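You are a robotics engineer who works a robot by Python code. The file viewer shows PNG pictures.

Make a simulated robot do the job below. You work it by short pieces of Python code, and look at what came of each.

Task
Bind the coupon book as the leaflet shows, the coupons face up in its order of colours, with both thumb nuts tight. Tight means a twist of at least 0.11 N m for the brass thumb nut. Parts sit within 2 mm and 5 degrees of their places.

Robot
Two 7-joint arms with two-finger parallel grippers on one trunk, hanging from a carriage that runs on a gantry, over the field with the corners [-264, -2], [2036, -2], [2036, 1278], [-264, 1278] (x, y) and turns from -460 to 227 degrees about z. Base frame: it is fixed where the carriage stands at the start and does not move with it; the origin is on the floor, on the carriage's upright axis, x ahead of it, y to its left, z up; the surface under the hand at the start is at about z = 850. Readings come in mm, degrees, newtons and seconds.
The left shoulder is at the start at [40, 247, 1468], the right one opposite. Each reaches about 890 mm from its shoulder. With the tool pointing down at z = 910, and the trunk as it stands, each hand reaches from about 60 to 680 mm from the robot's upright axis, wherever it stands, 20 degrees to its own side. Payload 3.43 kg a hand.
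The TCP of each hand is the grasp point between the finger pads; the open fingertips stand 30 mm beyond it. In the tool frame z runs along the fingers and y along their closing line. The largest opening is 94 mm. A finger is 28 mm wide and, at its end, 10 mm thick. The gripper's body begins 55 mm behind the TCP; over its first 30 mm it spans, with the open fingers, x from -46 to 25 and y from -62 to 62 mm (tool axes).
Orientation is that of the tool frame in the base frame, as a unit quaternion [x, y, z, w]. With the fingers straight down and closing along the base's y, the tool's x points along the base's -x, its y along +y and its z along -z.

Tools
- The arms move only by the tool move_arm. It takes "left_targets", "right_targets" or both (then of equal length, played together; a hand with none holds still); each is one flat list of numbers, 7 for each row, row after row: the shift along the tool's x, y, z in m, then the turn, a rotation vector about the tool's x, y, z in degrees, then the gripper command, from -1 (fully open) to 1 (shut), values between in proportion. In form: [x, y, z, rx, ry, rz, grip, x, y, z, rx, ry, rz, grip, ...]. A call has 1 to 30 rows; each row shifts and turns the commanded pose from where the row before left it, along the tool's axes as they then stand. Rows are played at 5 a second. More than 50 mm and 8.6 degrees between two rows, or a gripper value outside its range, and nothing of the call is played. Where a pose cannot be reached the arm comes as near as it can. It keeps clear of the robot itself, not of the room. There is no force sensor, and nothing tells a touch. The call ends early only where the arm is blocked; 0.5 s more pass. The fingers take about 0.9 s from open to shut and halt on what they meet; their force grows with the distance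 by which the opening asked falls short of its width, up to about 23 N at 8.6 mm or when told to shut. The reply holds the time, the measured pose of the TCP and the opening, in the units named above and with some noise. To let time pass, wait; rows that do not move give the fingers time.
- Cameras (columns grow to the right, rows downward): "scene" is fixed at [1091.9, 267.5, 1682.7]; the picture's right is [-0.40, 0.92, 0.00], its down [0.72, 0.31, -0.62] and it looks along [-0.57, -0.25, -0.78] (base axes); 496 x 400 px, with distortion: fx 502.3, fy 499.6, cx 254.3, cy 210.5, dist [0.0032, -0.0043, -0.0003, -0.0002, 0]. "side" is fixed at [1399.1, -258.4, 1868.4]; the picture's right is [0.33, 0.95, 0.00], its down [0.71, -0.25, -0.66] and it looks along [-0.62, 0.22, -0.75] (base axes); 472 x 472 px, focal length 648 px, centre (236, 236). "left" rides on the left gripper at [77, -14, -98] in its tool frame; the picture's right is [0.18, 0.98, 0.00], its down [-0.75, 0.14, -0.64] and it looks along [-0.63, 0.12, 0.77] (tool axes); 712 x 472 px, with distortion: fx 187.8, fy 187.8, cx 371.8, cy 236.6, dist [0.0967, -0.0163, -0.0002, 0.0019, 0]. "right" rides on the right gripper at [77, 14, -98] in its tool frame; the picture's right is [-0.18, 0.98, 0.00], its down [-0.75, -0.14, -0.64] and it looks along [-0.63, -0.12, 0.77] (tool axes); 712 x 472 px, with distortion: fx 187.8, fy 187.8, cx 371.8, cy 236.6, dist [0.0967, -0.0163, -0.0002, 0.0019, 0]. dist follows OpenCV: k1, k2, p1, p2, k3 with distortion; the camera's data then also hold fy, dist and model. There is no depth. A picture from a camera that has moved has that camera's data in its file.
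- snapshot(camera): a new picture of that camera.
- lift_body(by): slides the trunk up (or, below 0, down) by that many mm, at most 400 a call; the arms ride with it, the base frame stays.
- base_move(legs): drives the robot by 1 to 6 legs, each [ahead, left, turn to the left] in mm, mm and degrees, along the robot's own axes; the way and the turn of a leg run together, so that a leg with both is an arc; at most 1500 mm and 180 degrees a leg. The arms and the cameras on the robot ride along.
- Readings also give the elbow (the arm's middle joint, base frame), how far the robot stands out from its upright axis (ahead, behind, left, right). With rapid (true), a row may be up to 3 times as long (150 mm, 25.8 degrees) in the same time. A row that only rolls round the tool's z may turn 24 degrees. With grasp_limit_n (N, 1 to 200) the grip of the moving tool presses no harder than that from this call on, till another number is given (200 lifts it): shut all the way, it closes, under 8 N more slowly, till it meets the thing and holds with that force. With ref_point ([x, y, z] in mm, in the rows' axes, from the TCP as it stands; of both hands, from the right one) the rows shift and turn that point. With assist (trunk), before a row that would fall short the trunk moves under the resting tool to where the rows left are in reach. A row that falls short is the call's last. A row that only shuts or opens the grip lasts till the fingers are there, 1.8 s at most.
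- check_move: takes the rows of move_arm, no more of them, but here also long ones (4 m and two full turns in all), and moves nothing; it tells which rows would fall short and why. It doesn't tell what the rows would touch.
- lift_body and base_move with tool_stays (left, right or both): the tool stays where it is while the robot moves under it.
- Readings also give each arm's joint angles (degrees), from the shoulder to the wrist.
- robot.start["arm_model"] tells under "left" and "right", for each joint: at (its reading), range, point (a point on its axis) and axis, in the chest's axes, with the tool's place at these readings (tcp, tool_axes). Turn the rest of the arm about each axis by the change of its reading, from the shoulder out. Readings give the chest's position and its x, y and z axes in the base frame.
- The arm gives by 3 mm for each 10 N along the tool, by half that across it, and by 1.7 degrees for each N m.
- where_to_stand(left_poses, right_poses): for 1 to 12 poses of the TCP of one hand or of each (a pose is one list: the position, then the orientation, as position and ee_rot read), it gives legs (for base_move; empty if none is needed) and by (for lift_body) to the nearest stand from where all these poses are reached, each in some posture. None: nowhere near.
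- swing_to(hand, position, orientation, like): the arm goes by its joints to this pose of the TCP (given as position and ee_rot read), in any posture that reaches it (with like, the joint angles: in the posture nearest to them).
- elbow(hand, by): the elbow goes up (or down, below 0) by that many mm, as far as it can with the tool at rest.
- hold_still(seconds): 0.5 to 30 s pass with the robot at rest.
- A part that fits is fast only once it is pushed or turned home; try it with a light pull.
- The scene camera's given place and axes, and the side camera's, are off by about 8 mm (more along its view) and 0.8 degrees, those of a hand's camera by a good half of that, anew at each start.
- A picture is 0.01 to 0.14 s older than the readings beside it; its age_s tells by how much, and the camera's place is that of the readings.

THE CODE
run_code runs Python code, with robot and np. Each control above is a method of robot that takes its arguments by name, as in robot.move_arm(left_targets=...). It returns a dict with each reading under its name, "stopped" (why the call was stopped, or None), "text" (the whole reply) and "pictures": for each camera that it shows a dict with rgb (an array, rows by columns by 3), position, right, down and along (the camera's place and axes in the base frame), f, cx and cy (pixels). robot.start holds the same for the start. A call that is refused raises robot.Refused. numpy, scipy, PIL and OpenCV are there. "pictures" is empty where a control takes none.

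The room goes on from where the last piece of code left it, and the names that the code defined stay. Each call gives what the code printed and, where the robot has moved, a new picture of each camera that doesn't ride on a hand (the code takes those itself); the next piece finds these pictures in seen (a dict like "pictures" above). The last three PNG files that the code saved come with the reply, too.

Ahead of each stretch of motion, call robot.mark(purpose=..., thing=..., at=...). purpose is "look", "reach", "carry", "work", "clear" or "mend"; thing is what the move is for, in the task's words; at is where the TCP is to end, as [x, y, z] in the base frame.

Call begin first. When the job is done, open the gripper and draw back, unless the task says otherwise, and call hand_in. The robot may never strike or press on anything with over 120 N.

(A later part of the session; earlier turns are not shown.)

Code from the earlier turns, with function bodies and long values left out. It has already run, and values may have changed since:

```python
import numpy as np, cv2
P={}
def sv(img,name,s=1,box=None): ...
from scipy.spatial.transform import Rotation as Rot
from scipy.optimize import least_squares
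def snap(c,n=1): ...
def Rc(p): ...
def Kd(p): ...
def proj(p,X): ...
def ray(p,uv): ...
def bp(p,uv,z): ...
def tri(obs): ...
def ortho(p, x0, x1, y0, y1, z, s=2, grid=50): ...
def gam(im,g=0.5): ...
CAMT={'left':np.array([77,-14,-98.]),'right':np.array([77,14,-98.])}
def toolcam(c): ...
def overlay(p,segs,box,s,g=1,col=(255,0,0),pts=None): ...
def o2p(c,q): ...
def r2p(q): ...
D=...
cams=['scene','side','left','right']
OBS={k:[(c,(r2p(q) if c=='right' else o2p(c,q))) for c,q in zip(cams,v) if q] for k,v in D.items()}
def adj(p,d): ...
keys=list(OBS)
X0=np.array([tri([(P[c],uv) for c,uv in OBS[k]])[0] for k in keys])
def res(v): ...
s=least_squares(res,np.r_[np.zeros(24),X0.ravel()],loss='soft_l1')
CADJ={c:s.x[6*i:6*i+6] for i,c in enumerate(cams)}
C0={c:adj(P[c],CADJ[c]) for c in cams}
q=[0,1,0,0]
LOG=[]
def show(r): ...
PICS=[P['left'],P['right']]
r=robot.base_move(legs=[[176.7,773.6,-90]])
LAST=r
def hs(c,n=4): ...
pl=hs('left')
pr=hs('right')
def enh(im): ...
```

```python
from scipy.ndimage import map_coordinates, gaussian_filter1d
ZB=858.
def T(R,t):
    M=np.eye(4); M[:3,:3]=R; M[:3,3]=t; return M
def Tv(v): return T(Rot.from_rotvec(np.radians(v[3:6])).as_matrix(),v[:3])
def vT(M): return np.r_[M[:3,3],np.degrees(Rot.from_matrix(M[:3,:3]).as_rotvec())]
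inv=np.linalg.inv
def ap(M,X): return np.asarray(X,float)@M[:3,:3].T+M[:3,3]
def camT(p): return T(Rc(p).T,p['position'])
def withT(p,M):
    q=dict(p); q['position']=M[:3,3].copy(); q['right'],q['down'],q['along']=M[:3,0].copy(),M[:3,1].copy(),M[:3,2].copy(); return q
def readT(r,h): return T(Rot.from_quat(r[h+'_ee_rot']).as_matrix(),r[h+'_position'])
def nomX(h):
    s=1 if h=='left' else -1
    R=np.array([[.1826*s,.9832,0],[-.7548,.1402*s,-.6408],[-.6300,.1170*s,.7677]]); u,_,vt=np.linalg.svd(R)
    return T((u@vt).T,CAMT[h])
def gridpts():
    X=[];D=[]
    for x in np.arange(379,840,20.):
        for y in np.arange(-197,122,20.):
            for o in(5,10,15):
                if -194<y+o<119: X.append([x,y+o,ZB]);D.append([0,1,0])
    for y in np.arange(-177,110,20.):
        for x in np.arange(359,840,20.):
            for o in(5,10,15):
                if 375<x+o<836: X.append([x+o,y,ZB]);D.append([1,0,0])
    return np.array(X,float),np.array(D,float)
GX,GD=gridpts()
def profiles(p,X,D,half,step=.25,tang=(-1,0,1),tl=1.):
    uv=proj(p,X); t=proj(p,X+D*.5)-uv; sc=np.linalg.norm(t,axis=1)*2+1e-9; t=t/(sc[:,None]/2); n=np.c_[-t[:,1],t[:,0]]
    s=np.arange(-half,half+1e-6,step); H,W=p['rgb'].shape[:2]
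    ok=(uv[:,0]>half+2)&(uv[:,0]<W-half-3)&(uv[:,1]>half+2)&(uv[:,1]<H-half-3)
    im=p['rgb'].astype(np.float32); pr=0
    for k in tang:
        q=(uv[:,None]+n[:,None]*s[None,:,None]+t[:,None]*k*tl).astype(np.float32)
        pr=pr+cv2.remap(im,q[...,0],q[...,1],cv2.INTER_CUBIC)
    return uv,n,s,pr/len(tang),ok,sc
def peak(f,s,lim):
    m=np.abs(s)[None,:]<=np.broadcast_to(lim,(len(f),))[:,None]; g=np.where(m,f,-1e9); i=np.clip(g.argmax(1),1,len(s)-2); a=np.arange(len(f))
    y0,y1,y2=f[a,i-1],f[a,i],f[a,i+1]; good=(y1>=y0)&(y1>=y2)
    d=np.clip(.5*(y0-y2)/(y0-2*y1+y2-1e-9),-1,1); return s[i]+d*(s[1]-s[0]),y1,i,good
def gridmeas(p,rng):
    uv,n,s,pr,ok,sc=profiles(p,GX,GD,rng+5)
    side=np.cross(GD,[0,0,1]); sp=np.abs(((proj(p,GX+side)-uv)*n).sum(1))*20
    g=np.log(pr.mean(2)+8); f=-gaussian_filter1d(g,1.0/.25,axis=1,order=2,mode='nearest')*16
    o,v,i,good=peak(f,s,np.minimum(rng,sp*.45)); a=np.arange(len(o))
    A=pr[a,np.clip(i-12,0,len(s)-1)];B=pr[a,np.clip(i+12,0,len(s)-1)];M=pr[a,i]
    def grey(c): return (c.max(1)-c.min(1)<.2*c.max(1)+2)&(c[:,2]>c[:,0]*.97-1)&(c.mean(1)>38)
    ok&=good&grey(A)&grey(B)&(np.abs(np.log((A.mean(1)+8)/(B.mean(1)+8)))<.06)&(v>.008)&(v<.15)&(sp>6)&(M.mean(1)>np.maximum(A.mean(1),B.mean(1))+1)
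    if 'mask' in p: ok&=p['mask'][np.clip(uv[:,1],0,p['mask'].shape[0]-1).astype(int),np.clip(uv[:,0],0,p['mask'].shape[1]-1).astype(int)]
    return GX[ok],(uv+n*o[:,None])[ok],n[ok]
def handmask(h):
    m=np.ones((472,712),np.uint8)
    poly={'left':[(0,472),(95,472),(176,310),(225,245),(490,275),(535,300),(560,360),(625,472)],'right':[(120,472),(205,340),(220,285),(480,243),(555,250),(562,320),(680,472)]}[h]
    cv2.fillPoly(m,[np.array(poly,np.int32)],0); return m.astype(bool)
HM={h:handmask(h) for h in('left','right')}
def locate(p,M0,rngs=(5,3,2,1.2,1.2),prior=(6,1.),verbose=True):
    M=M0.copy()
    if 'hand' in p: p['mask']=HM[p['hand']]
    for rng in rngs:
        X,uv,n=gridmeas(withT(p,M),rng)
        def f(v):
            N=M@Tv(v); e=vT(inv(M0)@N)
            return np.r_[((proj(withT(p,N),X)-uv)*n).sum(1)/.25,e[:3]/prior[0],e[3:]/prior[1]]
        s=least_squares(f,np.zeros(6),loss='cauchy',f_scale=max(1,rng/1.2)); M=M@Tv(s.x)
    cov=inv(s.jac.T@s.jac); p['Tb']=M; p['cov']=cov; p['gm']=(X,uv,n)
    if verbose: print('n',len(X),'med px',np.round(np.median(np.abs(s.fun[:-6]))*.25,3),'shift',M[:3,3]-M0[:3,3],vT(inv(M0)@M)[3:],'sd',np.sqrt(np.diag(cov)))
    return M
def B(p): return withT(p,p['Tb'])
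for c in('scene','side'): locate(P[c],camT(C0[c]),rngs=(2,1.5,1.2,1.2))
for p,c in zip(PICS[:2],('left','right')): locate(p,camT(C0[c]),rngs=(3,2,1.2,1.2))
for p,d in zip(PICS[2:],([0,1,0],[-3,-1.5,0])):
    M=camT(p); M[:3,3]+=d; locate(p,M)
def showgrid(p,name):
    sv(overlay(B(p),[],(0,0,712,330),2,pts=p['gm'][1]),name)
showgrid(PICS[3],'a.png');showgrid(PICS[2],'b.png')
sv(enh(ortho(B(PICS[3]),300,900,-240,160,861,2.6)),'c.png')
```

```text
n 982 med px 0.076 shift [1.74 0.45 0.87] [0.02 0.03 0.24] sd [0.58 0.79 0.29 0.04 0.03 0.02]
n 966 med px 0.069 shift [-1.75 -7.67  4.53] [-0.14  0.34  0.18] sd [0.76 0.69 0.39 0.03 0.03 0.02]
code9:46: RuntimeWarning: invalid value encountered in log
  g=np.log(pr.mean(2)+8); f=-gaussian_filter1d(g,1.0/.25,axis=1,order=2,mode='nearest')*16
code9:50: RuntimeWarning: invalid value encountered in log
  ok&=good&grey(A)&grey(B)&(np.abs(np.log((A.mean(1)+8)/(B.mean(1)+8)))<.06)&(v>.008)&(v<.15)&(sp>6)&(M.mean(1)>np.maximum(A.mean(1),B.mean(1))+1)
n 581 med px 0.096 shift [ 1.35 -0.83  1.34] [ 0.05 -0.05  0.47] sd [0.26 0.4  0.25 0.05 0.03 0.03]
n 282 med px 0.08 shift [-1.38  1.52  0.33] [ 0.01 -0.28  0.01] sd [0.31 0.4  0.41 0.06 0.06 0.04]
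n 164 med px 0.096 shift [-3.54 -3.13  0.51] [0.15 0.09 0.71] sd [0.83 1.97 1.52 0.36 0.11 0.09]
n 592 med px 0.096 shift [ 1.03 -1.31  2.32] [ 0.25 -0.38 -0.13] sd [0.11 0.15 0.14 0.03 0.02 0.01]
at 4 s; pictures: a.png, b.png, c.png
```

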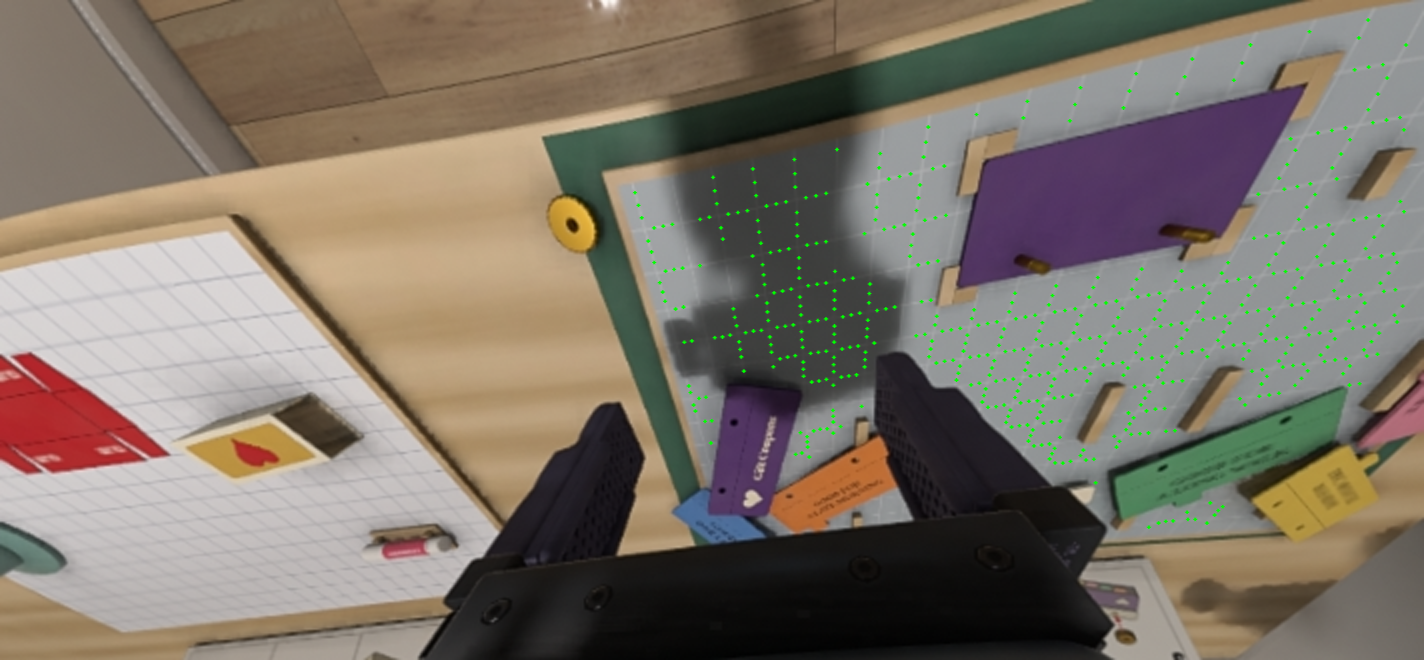

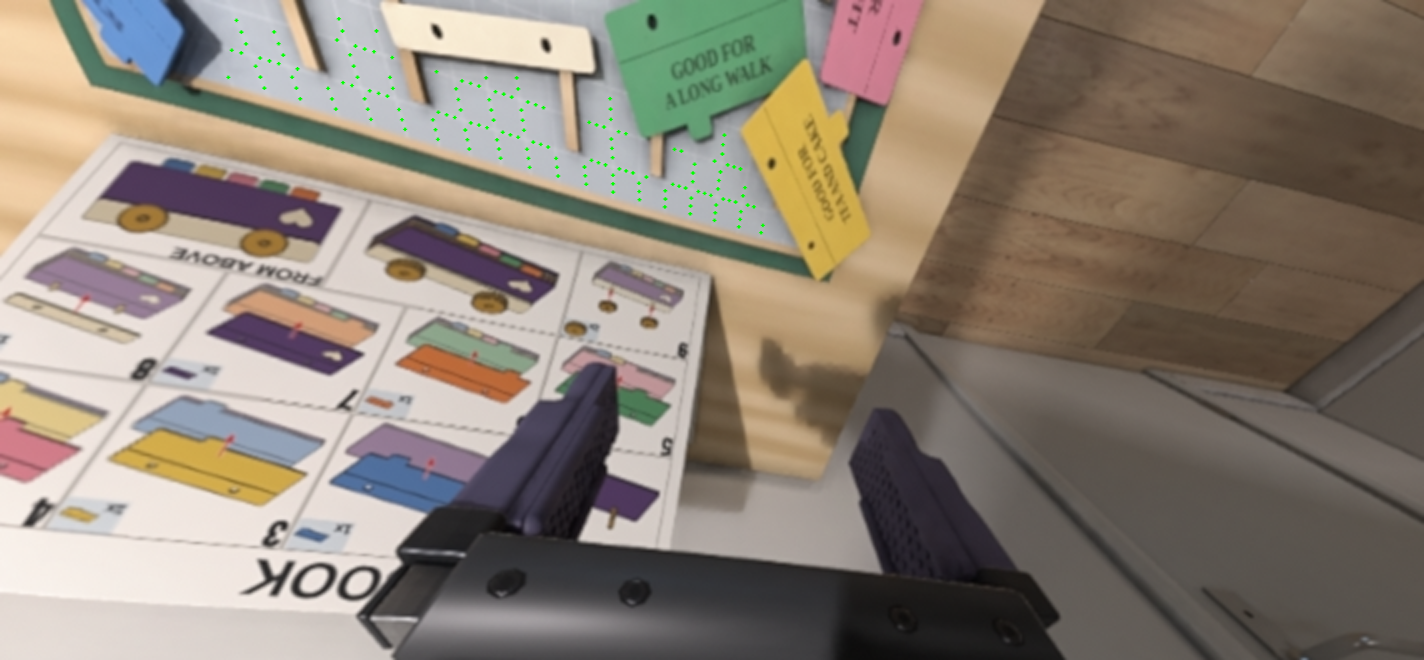

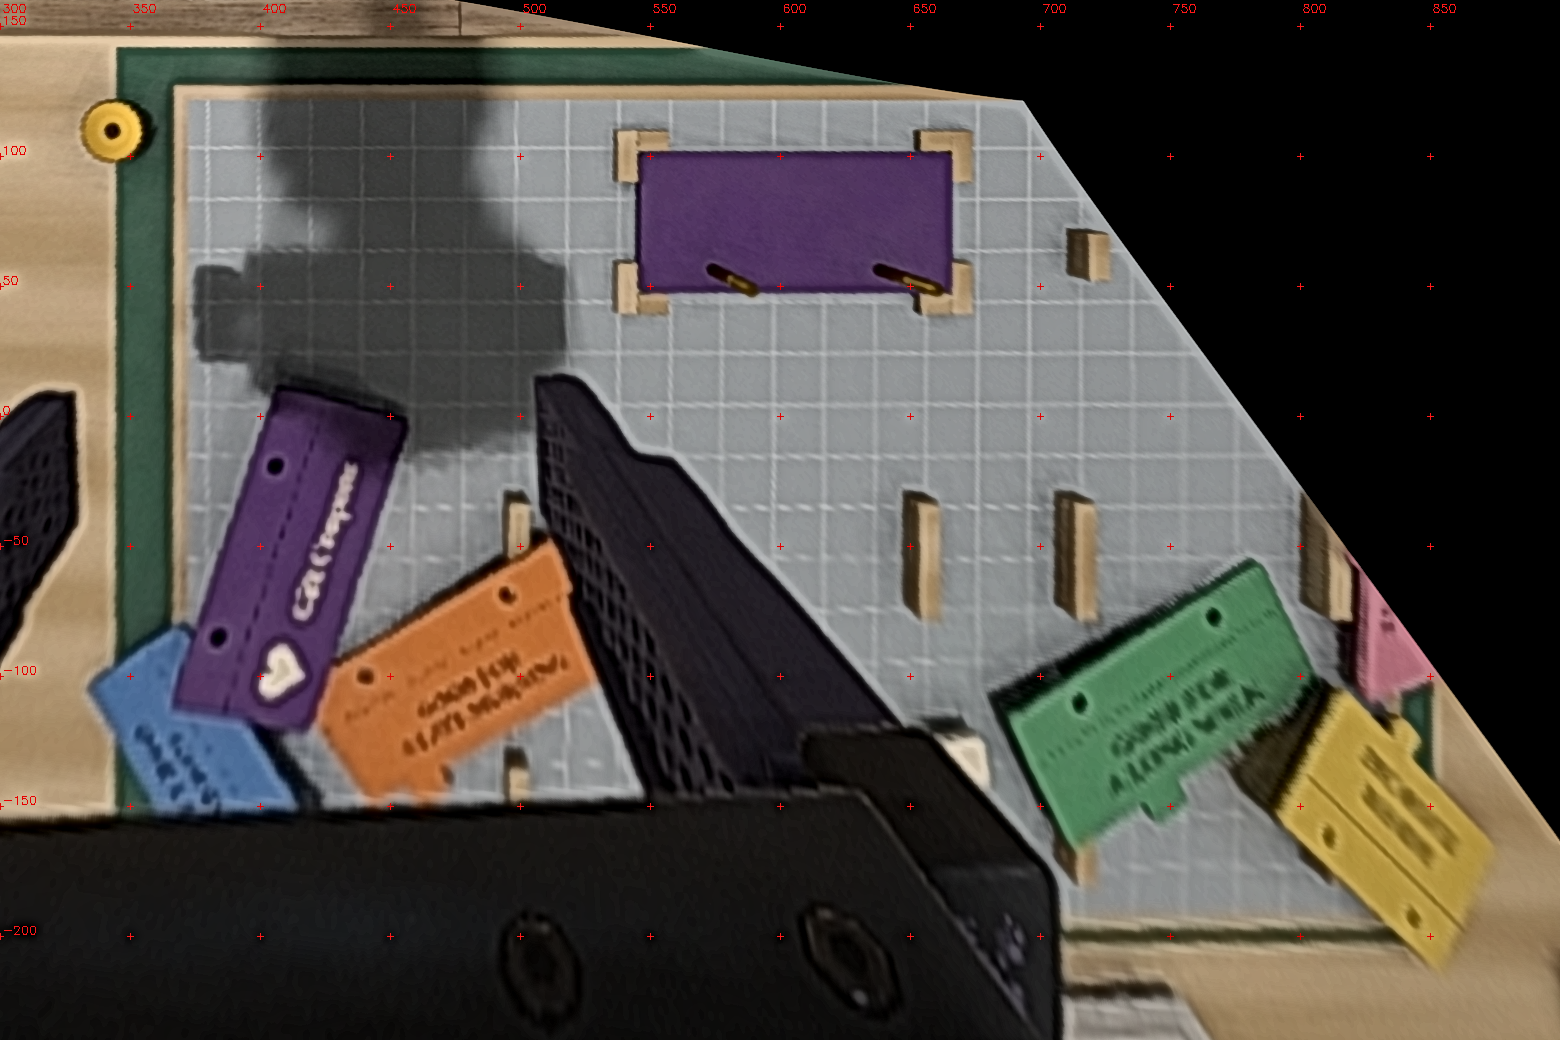

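```python
import warnings; warnings.filterwarnings('ignore')
TAB={'blue':36,'yellow':18,'pink':0,'green':-18,'orange':-36}
DIM=dict(L=60.,W=27.,tw=8.,td=8.,hu=32.,hv=18.,th=3.)
def outline(name,d=None):
    d=d or DIM; L,W=d['L'],d['W']
    if name=='strip': W=d.get('sW',9.)
    S=[((-L,-W),(-L,W)),((-L,W),(L,W)),((L,W),(L,-W))]
    if name in TAB:
        t=TAB[name]*d.get('tp',18.)/18;a,b,c=t+d['tw'],t-d['tw'],-W-d['td']
        S+=[((L,-W),(a,-W)),((a,-W),(a,c)),((a,c),(b,c)),((b,c),(b,-W)),((b,-W),(-L,-W))]
    else: S+=[((L,-W),(-L,-W))]
    return [(np.r_[a,0.],np.r_[b,0.]) for a,b in S]
def samples(name,d=None):
    X=[];D=[]
    for (a,b),(a0,b0) in zip(outline(name,d),outline(name,dict(L=60.,W=27.,tw=8.,td=8.))):
        l=np.linalg.norm(b0-a0); n=max(1,int((l-6)/2.5)+1)
        for t in (np.linspace(3.5/l,1-3.5/l,n) if n>1 else [.5]): X.append(a+(b-a)*t);D.append((b-a)/np.linalg.norm(b-a))
    X=np.array(X);D=np.array(D); return X,D,np.c_[-D[:,1],D[:,0],D[:,2]]
def holes(name,d=None):
    d=d or DIM; v=0 if name=='strip' else d['hv']; return np.array([[-d['hu'],v,0],[d['hu'],v,0]])
HUE={'blue':(200,225),'yellow':(38,56),'pink':(325,355),'green':(125,160),'orange':(15,32),'purple':(262,300),'back':(262,300),'strip':(20,70)}
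def iscol(c,name):
    hsv=cv2.cvtColor(np.clip(c,0,255).astype(np.float32).reshape(-1,1,3)/255,cv2.COLOR_RGB2HSV).reshape(-1,3); lo,hi=HUE[name]
    if name=='strip': return (hsv[:,1]<.33)&(hsv[:,1]>.04)&(hsv[:,2]>.35)&(hsv[:,0]>lo)&(hsv[:,0]<hi)|(hsv[:,2]>.97)&(hsv[:,1]<.2)
    smin={'yellow':.45,'orange':.5,'purple':.36,'back':.36}.get(name,.27)
    return (hsv[:,0]>lo)&(hsv[:,0]<hi)&(hsv[:,1]>smin)&(hsv[:,2]>.12)
def edgemeas(p,M,name,rng,d=None):
    X,D,N=samples(name,d); Xw=ap(M,X);Dw=D@M[:3,:3].T;Nw=N@M[:3,:3].T
    uv,n,s,pr,ok,sc=profiles(p,Xw,Dw,rng+4,tang=(-.7,0,.7))
    sg=np.sign(((proj(p,Xw+Nw*.5)-uv)*n).sum(1)); pr=np.where(sg[:,None,None]>0,pr,pr[:,::-1]); n=n*sg[:,None]
    g=gaussian_filter1d(pr,.6/.25,axis=1,order=1,mode='nearest')*4; f=np.linalg.norm(g,axis=2)
    a=np.arange(len(X)); ins=iscol(pr.reshape(-1,3),name).reshape(pr.shape[:2]); ins=np.roll(ins,8,1)
    o,v,i,good=peak(f*np.where(ins,1,.3)*np.exp(-.5*(s/(2.5*rng))**2),s,rng)
    A=pr[a,np.clip(i-8,0,len(s)-1)];Bk=pr[a,np.clip(i+11,0,len(s)-1)]
    ok&=good&(v>5)&iscol(A,name)
    if 'mask' in p: ok&=p['mask'][np.clip(uv[:,1],0,471).astype(int),np.clip(uv[:,0],0,711).astype(int)]
    th=4. if name=='strip' else 3.
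    sidepx=((proj(p,Xw-M[:3,2]*th)-uv)*n).sum(1)
    w=1/np.sqrt(.2**2+(np.clip(sidepx,0,None)*.5)**2); dz=np.where(sidepx>0,-th*.3,0)
    return np.where(ok)[0],(uv+n*o[:,None])[ok],n[ok],w[ok],dz[ok]
def fitcard(name,M0,pics,rngs=(3,2,1.5,1.2),free=(),d=None,verbose=True,prior=(20,10),drop=None):
    M=M0.copy(); d=dict(d or DIM)
    for rng in rngs:
        ms=[edgemeas(p,M,name,rng,d) for p in pics]
        if drop:
            X=samples(name,d)[0]; ms=[tuple(a[~drop(X[m[0]])] for a in m) for m in ms]
        def f(v):
            N=M@Tv(v[:6]); e=dict(d); 
            for k,x in zip(free,v[6:]): e[k]=d[k]+x
            X=samples(name,e)[0] if free else Xs; r=[]
            for p,(i,uv,n,w,dz) in zip(pics,ms):
                if len(i): r.append(((proj(p,ap(N,X[i]+np.outer(dz,[0,0,1])))-uv)*n).sum(1)*w)
            e=vT(inv(M0)@N); return np.r_[np.concatenate(r),e[:3]/prior[0],e[3:]/prior[1],v[6:]/3]
        Xs=samples(name,d)[0]
        s=least_squares(f,np.zeros(6+len(free)),loss='cauchy',f_scale=max(1,rng/1.2)); M=M@Tv(s.x[:6])
        for k,x in zip(free,s.x[6:]): d[k]+=x
    if verbose:
        print(name,'c',M[:3,3],'yaw',np.round(np.degrees(np.arctan2(M[1,0],M[0,0])),2),'slope u,v',np.degrees(np.arcsin(M[2,:2])),'n',[len(m[0]) for m in ms],'med',np.round(np.median(np.abs(s.fun)),2),'sd',np.sqrt(np.diag(inv(s.jac.T@s.jac)))[:6],{k:round(d[k],2) for k in free})
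    return M
def cardT(c,yaw,su=0,sv_=0): return T(Rot.from_euler('ZYX',[yaw,-su,sv_],degrees=True).as_matrix(),c)
def cardsegs(name,M):
    S=[(ap(M,a),ap(M,b)) for a,b in outline(name)]
    for h in holes(name):
        q=[h+3*np.array([np.cos(t),np.sin(t),0]) for t in np.linspace(0,2*np.pi,11)]; S+=[(ap(M,a),ap(M,b)) for a,b in zip(q,q[1:])]
    return S
ALL=[B(P['scene']),B(P['side'])]+[B(p) for p in PICS]
CARD={'back':cardT([605.5,74.5,861],180),'blue':cardT([388,-143,866],-58,9,7),'yellow':cardT([831,-156,867],139,8,0),'pink':cardT([844,-43,864],-91,0,-15),
'green':cardT([744,-105,867],26,-4,0),'orange':cardT([478,-94,867],35,4,0),'purple':cardT([414,-51,870],71,-2,0),'strip':cardT([613,-132.5,870],9)}
for k in CARD: CARD[k]=fitcard(k,CARD[k],ALL,rngs=(4,3,2,1.5,1.2))
segs=sum([cardsegs(k,M) for k,M in CARD.items()],[])
sv(overlay(ALL[1],segs,(90,170,310,420),6),'a.png'); sv(overlay(ALL[3],segs,(350,110,600,290),6),'b.png'); sv(overlay(ALL[4],segs,(170,0,480,150),5),'c.png')
```

```text
back c [605.46  74.82 861.59] yaw 179.98 slope u,v [-0.01 -0.17] n [121, 127, 123, 33, 0, 109] med 0.54 sd [0.05 0.03 0.05 0.14 0.07 0.04] {}
blue c [ 385.8  -142.43  864.74] yaw -52.01 slope u,v [ 8.35 10.67] n [106, 109, 0, 109, 35, 37] med 0.54 sd [0.05 0.07 0.08 0.19 0.11 0.09] {}
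yellow c [ 830.89 -157.09  863.86] yaw 137.58 slope u,v [8.61 7.76] n [130, 131, 131, 0, 129, 129] med 0.6 sd [0.05 0.03 0.06 0.15 0.07 0.04] {}
pink c [843.07 -45.19 859.96] yaw -90.94 slope u,v [  0.8 -12.5] n [130, 131, 39, 0, 45, 24] med 0.88 sd [0.06 0.05 0.19 0.33 0.22 0.08] {}
green c [ 744.33 -106.32  864.46] yaw 25.92 slope u,v [-4.66 -0.59] n [114, 110, 116, 0, 64, 124] med 0.73 sd [0.05 0.05 0.06 0.18 0.08 0.07] {}
orange c [477.02 -95.57 864.9 ] yaw 34.33 slope u,v [5.94 0.04] n [125, 130, 5, 44, 0, 57] med 0.59 sd [0.12 0.07 0.09 0.25 0.11 0.1 ] {}
purple c [413.7  -50.57 866.9 ] yaw 71.47 slope u,v [-2.51  9.26] n [124, 124, 0, 78, 0, 130] med 0.73 sd [0.1  0.06 0.08 0.22 0.13 0.08] {}
strip c [ 612.3  -133.38  868.69] yaw 8.88 slope u,v [-0.02  0.08] n [100, 102, 102, 0, 77, 9] med 0.38 sd [0.11 0.03 0.08 0.7  0.1  0.05] {}
at 4 s; pictures: a.png, b.png, c.png
```

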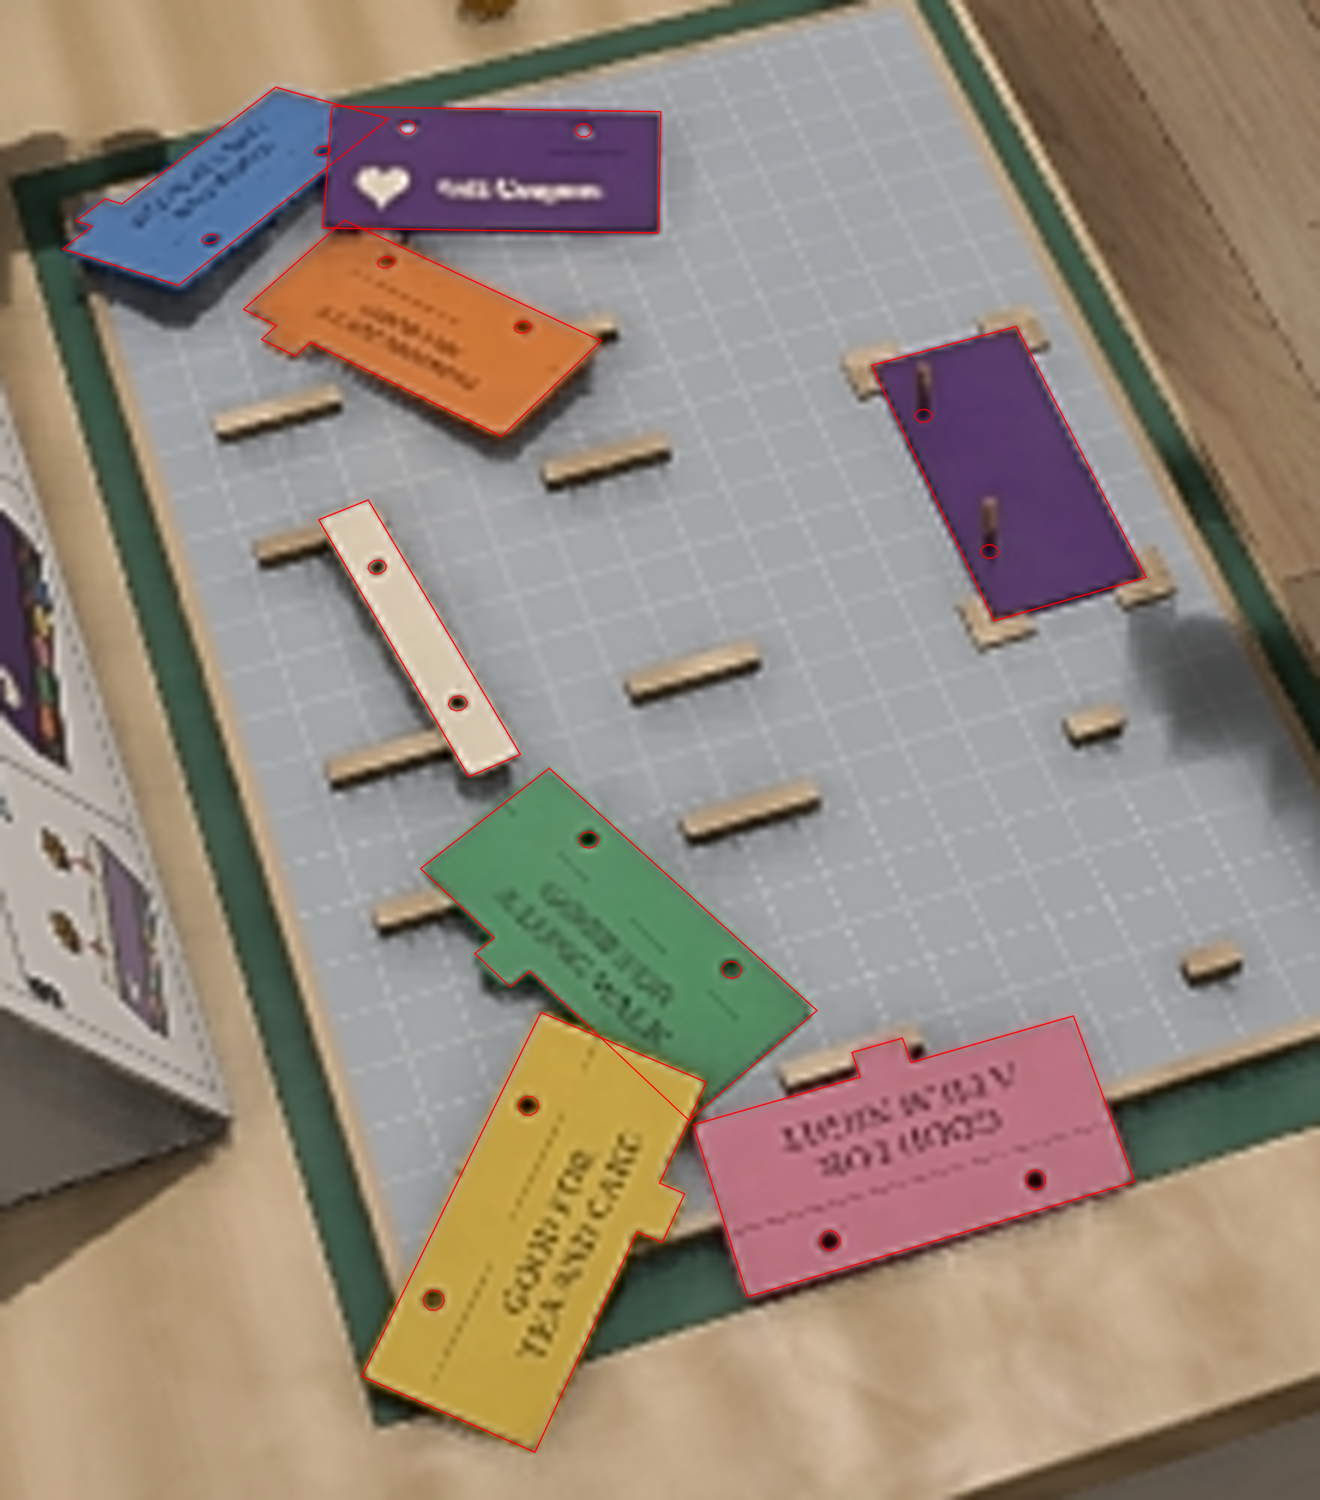

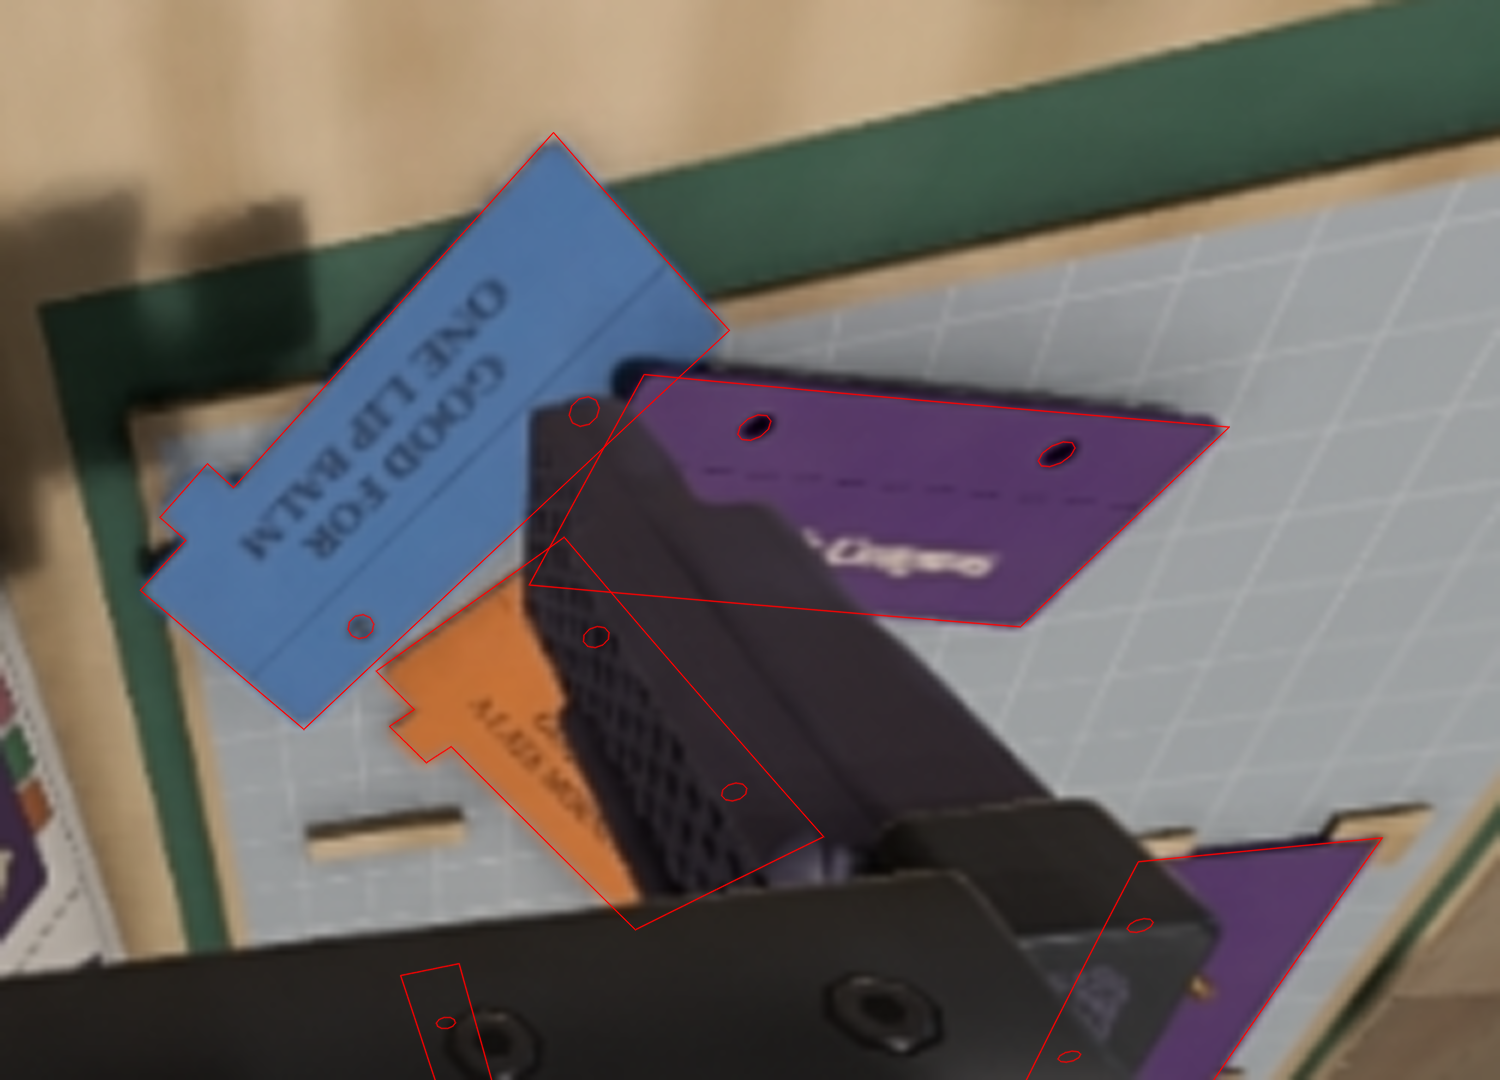

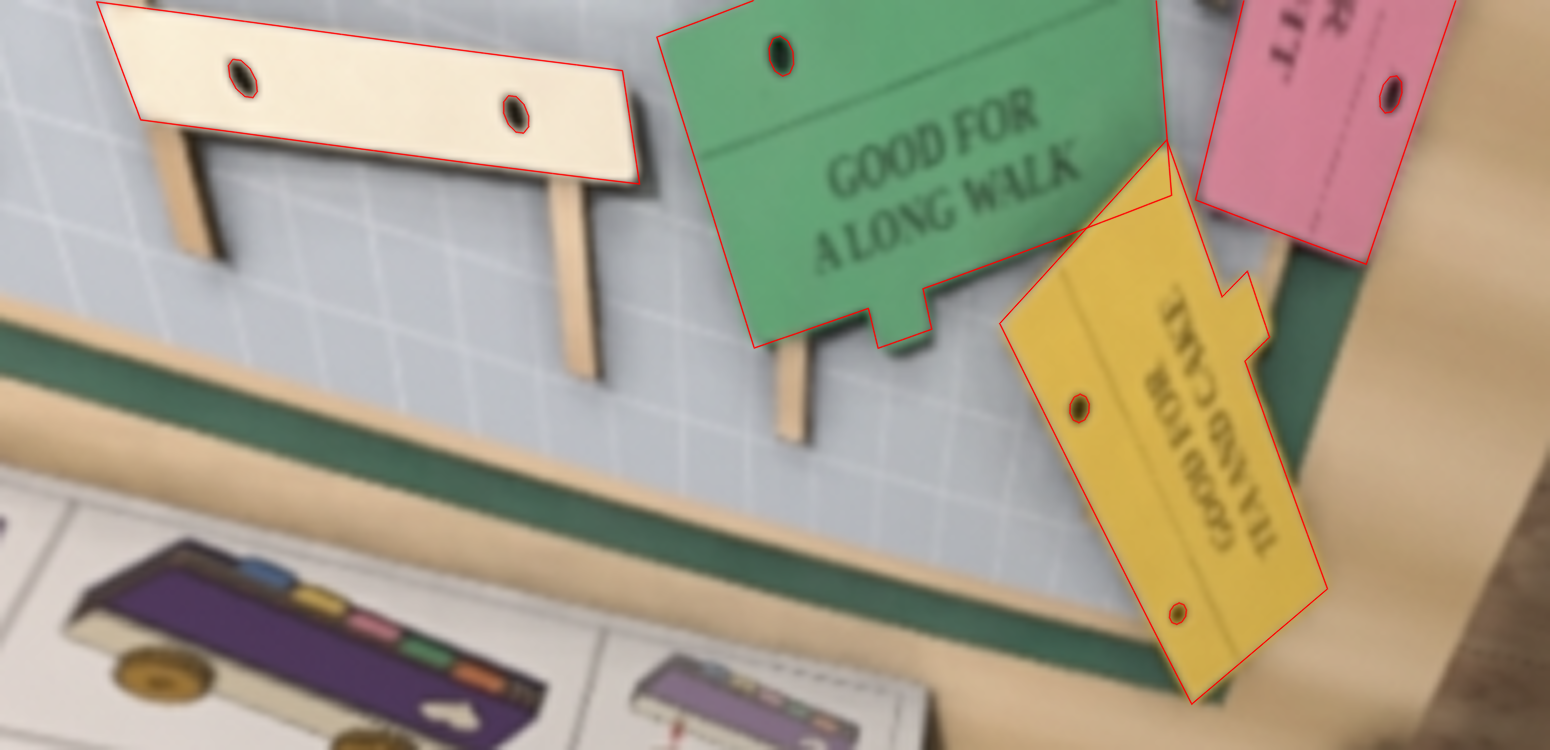

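```python
sc_=ALL[0]
a=bp(sc_,(95.5,277),848); b=bp(sc_,(193,138),848); e=(a-b)/np.linalg.norm(a-b); v=ray(sc_,(115,27))[0]
t=((b-sc_['position'])@e)/(v@e); top=sc_['position']+t*v; print('leaflet',a,b,top)
LEAFN=np.cross(e,top-b); LEAFN/=np.linalg.norm(LEAFN); LEAFN*=np.sign(LEAFN[1]); LEAF0=b; print(LEAFN)
# commanded poses (world)
CMD={h:readT(LAST,h) for h in('left','right')}
for h in CMD:
    R=CMD[h][:3,:3]; yaw=np.degrees(np.arctan2(R[1,0],R[0,0])); print(h,yaw)
def down(x,y,z,psi): return T(Rot.from_euler('z',psi,degrees=True).as_matrix()@np.diag([1,-1,-1.]),[x,y,z])
CMD['left']=down(788.0,-219.2,1141,91.82); CMD['right']=down(426.6,50.7,999.5,91.82)
GRIP={'left':94.,'right':94.}
def g2c(w): return float(np.clip(1-2*w/94.,-1,1))
def path(M0,ways,w0,vmax=45.,rmax=8.3,n=None,ease=True):
    # ways: list of (pose, opening); straight pieces, played without a stop
    Ms=[M0]+[w[0] for w in ways]; ws=[w0]+[w[1] for w in ways]
    rv=[Rot.from_matrix(a[:3,:3].T@b[:3,:3]).as_rotvec() for a,b in zip(Ms,Ms[1:])]
    c=[max(np.linalg.norm(b[:3,3]-a[:3,3])/vmax,np.degrees(np.linalg.norm(r))/rmax,1e-6) for a,b,r in zip(Ms,Ms[1:],rv)]
    ns=[int(np.ceil(x-1e-9)) for x in c]
    if n:
        while sum(ns)<n: ns[int(np.argmax(np.array(c)/ns))]+=1
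    out=[]
    for i,k in enumerate(ns):
        for j in range(1,k+1):
            s=j/k; out.append((T(Ms[i][:3,:3]@Rot.from_rotvec(rv[i]*s).as_matrix(),Ms[i][:3,3]*(1-s)+Ms[i+1][:3,3]*s),ws[i]*(1-s)+ws[i+1]*s))
    return out
def rows(M0,pts):
    o=[]
    for M,w in pts:
        d=vT(inv(M0)@M); o+=[float(x) for x in d[:3]/1000]+[float(x) for x in d[3:]]+[g2c(w)]; M0=M
    return o
def brief(r,hs_):
    for h in hs_:
        e=vT(inv(CMD[h])@readT(r,h)); print(h,'pos',r[h+'_position'],'err(tool)',e,'w',r[h+'_grip_width'],'q',r[h+'_joint angles'])
    print('t',r['time'],'stopped',r['stopped'],'chest',r['chest position'],[l for l in r['text'].split('\n') if l.split(':')[0] not in r])
def play(pts,**kw):
    global LAST
    n=max(len(v) for v in pts.values()); pts={h:v+[v[-1]]*(n-len(v)) for h,v in pts.items()}
    for i in range(0,n,30):
        r=robot.move_arm(**{h+'_targets':rows(CMD[h],v[i:i+30]) for h,v in pts.items()},**kw)
        for h,v in pts.items(): CMD[h],GRIP[h]=v[i:i+30][-1]
        LAST={k:v for k,v in r.items() if k!='pictures'}; LAST['cmd']={h:CMD[h].copy() for h in CMD}; LOG.append(LAST)
        if r['stopped']: print('STOPPED',r['text']); break
    brief(r,pts); return r
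def go(h,ways,vmax=45.,rmax=8.3,**kw): return play({h:path(CMD[h],ways,GRIP[h],vmax,rmax)},**kw)
def chk(h,ways): print(robot.check_move(**{h+'_targets':rows(CMD[h],ways)})['text'])
def graspT(Mc,u0,v0,depth,sgn):
    # tool x = sgn*u, fingertips 'depth' below the top face
    return Mc@T(np.diag([sgn,-sgn,-1.]),[u0,v0,30-depth])
def up(M,d): return M@Tv([0,0,-d,0,0,0])
def leafclear(M):
    pts=[[x,y,z] for x in(-50,30) for y in(-80,80) for z in(-55,-120)]+[[x,y,30] for x in(-14,14) for y in(-57,57)]+[[105,y,z] for y in(-40,40) for z in(-80,-130)]
    return ((ap(M,pts)-LEAF0)@LEAFN).min()
G=graspT(CARD['blue'],46,-4,4.5,-1); H=up(G,55); print(G[:3,3],H[:3,3],leafclear(G),leafclear(H))
chk('right',[(H,76),(G,76),(up(G,60),76),(down(560,78,925,0),76),(down(560,78,890,0),76)])
for k,M in CARD.items(): print(k,ap(M,[[-60,-27,0],[-60,27,0],[60,27,0],[60,-27,0]]).tolist().__repr__()[:0],np.round(ap(M,[[-60,-27,0],[-60,27,0],[60,27,0],[60,-27,0]]),1).tolist())
```

```text
leaflet [ 760.82 -233.69  848.  ] [ 340.26 -244.56  848.  ] [ 344.14 -394.35 1111.45]
[-0.02  0.87  0.49]
left 91.78269442926673
right 91.78269442926673
[ 404.78 -180.86  895.47] [ 391.84 -181.01  948.93] 18.933607782113135 45.524173678721105
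every row is in reach
back  [[665.5, 101.8, 861.7], [665.5, 47.8, 861.5], [545.5, 47.8, 861.5], [545.5, 101.8, 861.7]]
blue  [[328.8, -112.5, 851.0], [369.7, -78.7, 861.0], [442.8, -172.3, 878.5], [401.9, -206.1, 868.5]]
yellow  [[892.3, -177.0, 851.2], [857.1, -217.2, 858.5], [769.5, -137.2, 876.5], [804.7, -97.0, 869.2]]
pink  [[817.7, 15.3, 865.0], [870.4, 14.3, 853.3], [868.4, -105.7, 855.0], [815.7, -104.7, 866.6]]
green  [[702.4, -156.7, 869.6], [678.7, -108.2, 869.1], [786.3, -55.9, 859.3], [809.9, -104.4, 859.9]]
orange  [[443.0, -151.5, 858.7], [412.5, -106.9, 858.7], [511.1, -39.6, 871.1], [541.5, -84.2, 871.1]]
purple  [[419.9, -116.1, 865.2], [369.5, -98.8, 873.9], [407.5, 14.9, 868.6], [458.0, -2.4, 859.9]]
strip  [[557.2, -169.3, 868.7], [548.8, -116.0, 868.7], [667.4, -97.4, 868.7], [675.7, -150.8, 868.6]]
at 4 s; pictures: scene, side
```

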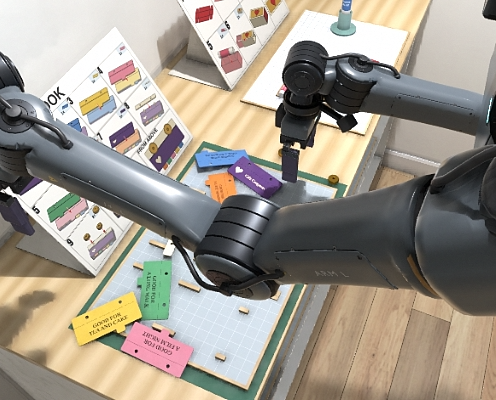

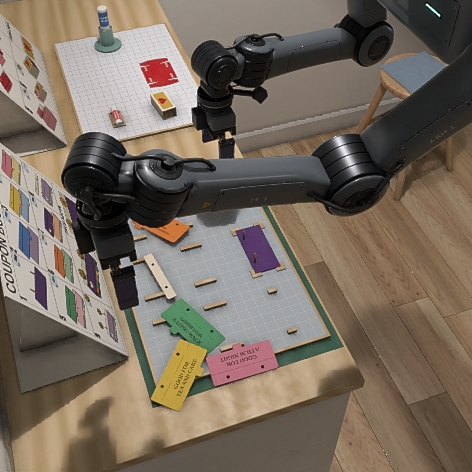

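```python
robot.mark(purpose='reach',thing='blue coupon',at=G[:3,3].tolist())
r=go('right',[(H,76)])
XH={h:nomX(h) for h in('left','right')}
W=np.eye(4)  # board frame <- world
def look(h,n=6,verbose=True):
    p=hs(h,n); M0=W@CMD[h]@XH[h]; p['cmd']=CMD[h].copy(); locate(p,M0,rngs=(4,3,2,1.2,1.2),verbose=verbose); return p
XH['right']=inv(readT(PICS[3]['r'],'right'))@PICS[3]['Tb']
p=look('right'); showgrid(p,'a.png')
sv(overlay(B(p),sum([cardsegs(k,M) for k,M in CARD.items()],[]),(200,0,560,290),4),'b.png')
```

```text
right pos [393.4, -177.2, 949.2] err(tool) [ 1.98  3.62  0.11  0.17 -0.05  0.09] w 76.0 q [26.1, -5.5, 19.2, 63.3, -19.3, -90.0, -32.4]
t 6.8 stopped None chest [610.3, 397.5, 1467.5] []
n 461 med px 0.071 shift [ 1.28  2.43 -1.75] [-0.02 -0.    0.02] sd [0.07 0.11 0.11 0.03 0.01 0.02]
at 7 s; pictures: scene, side, a.png, b.png
```

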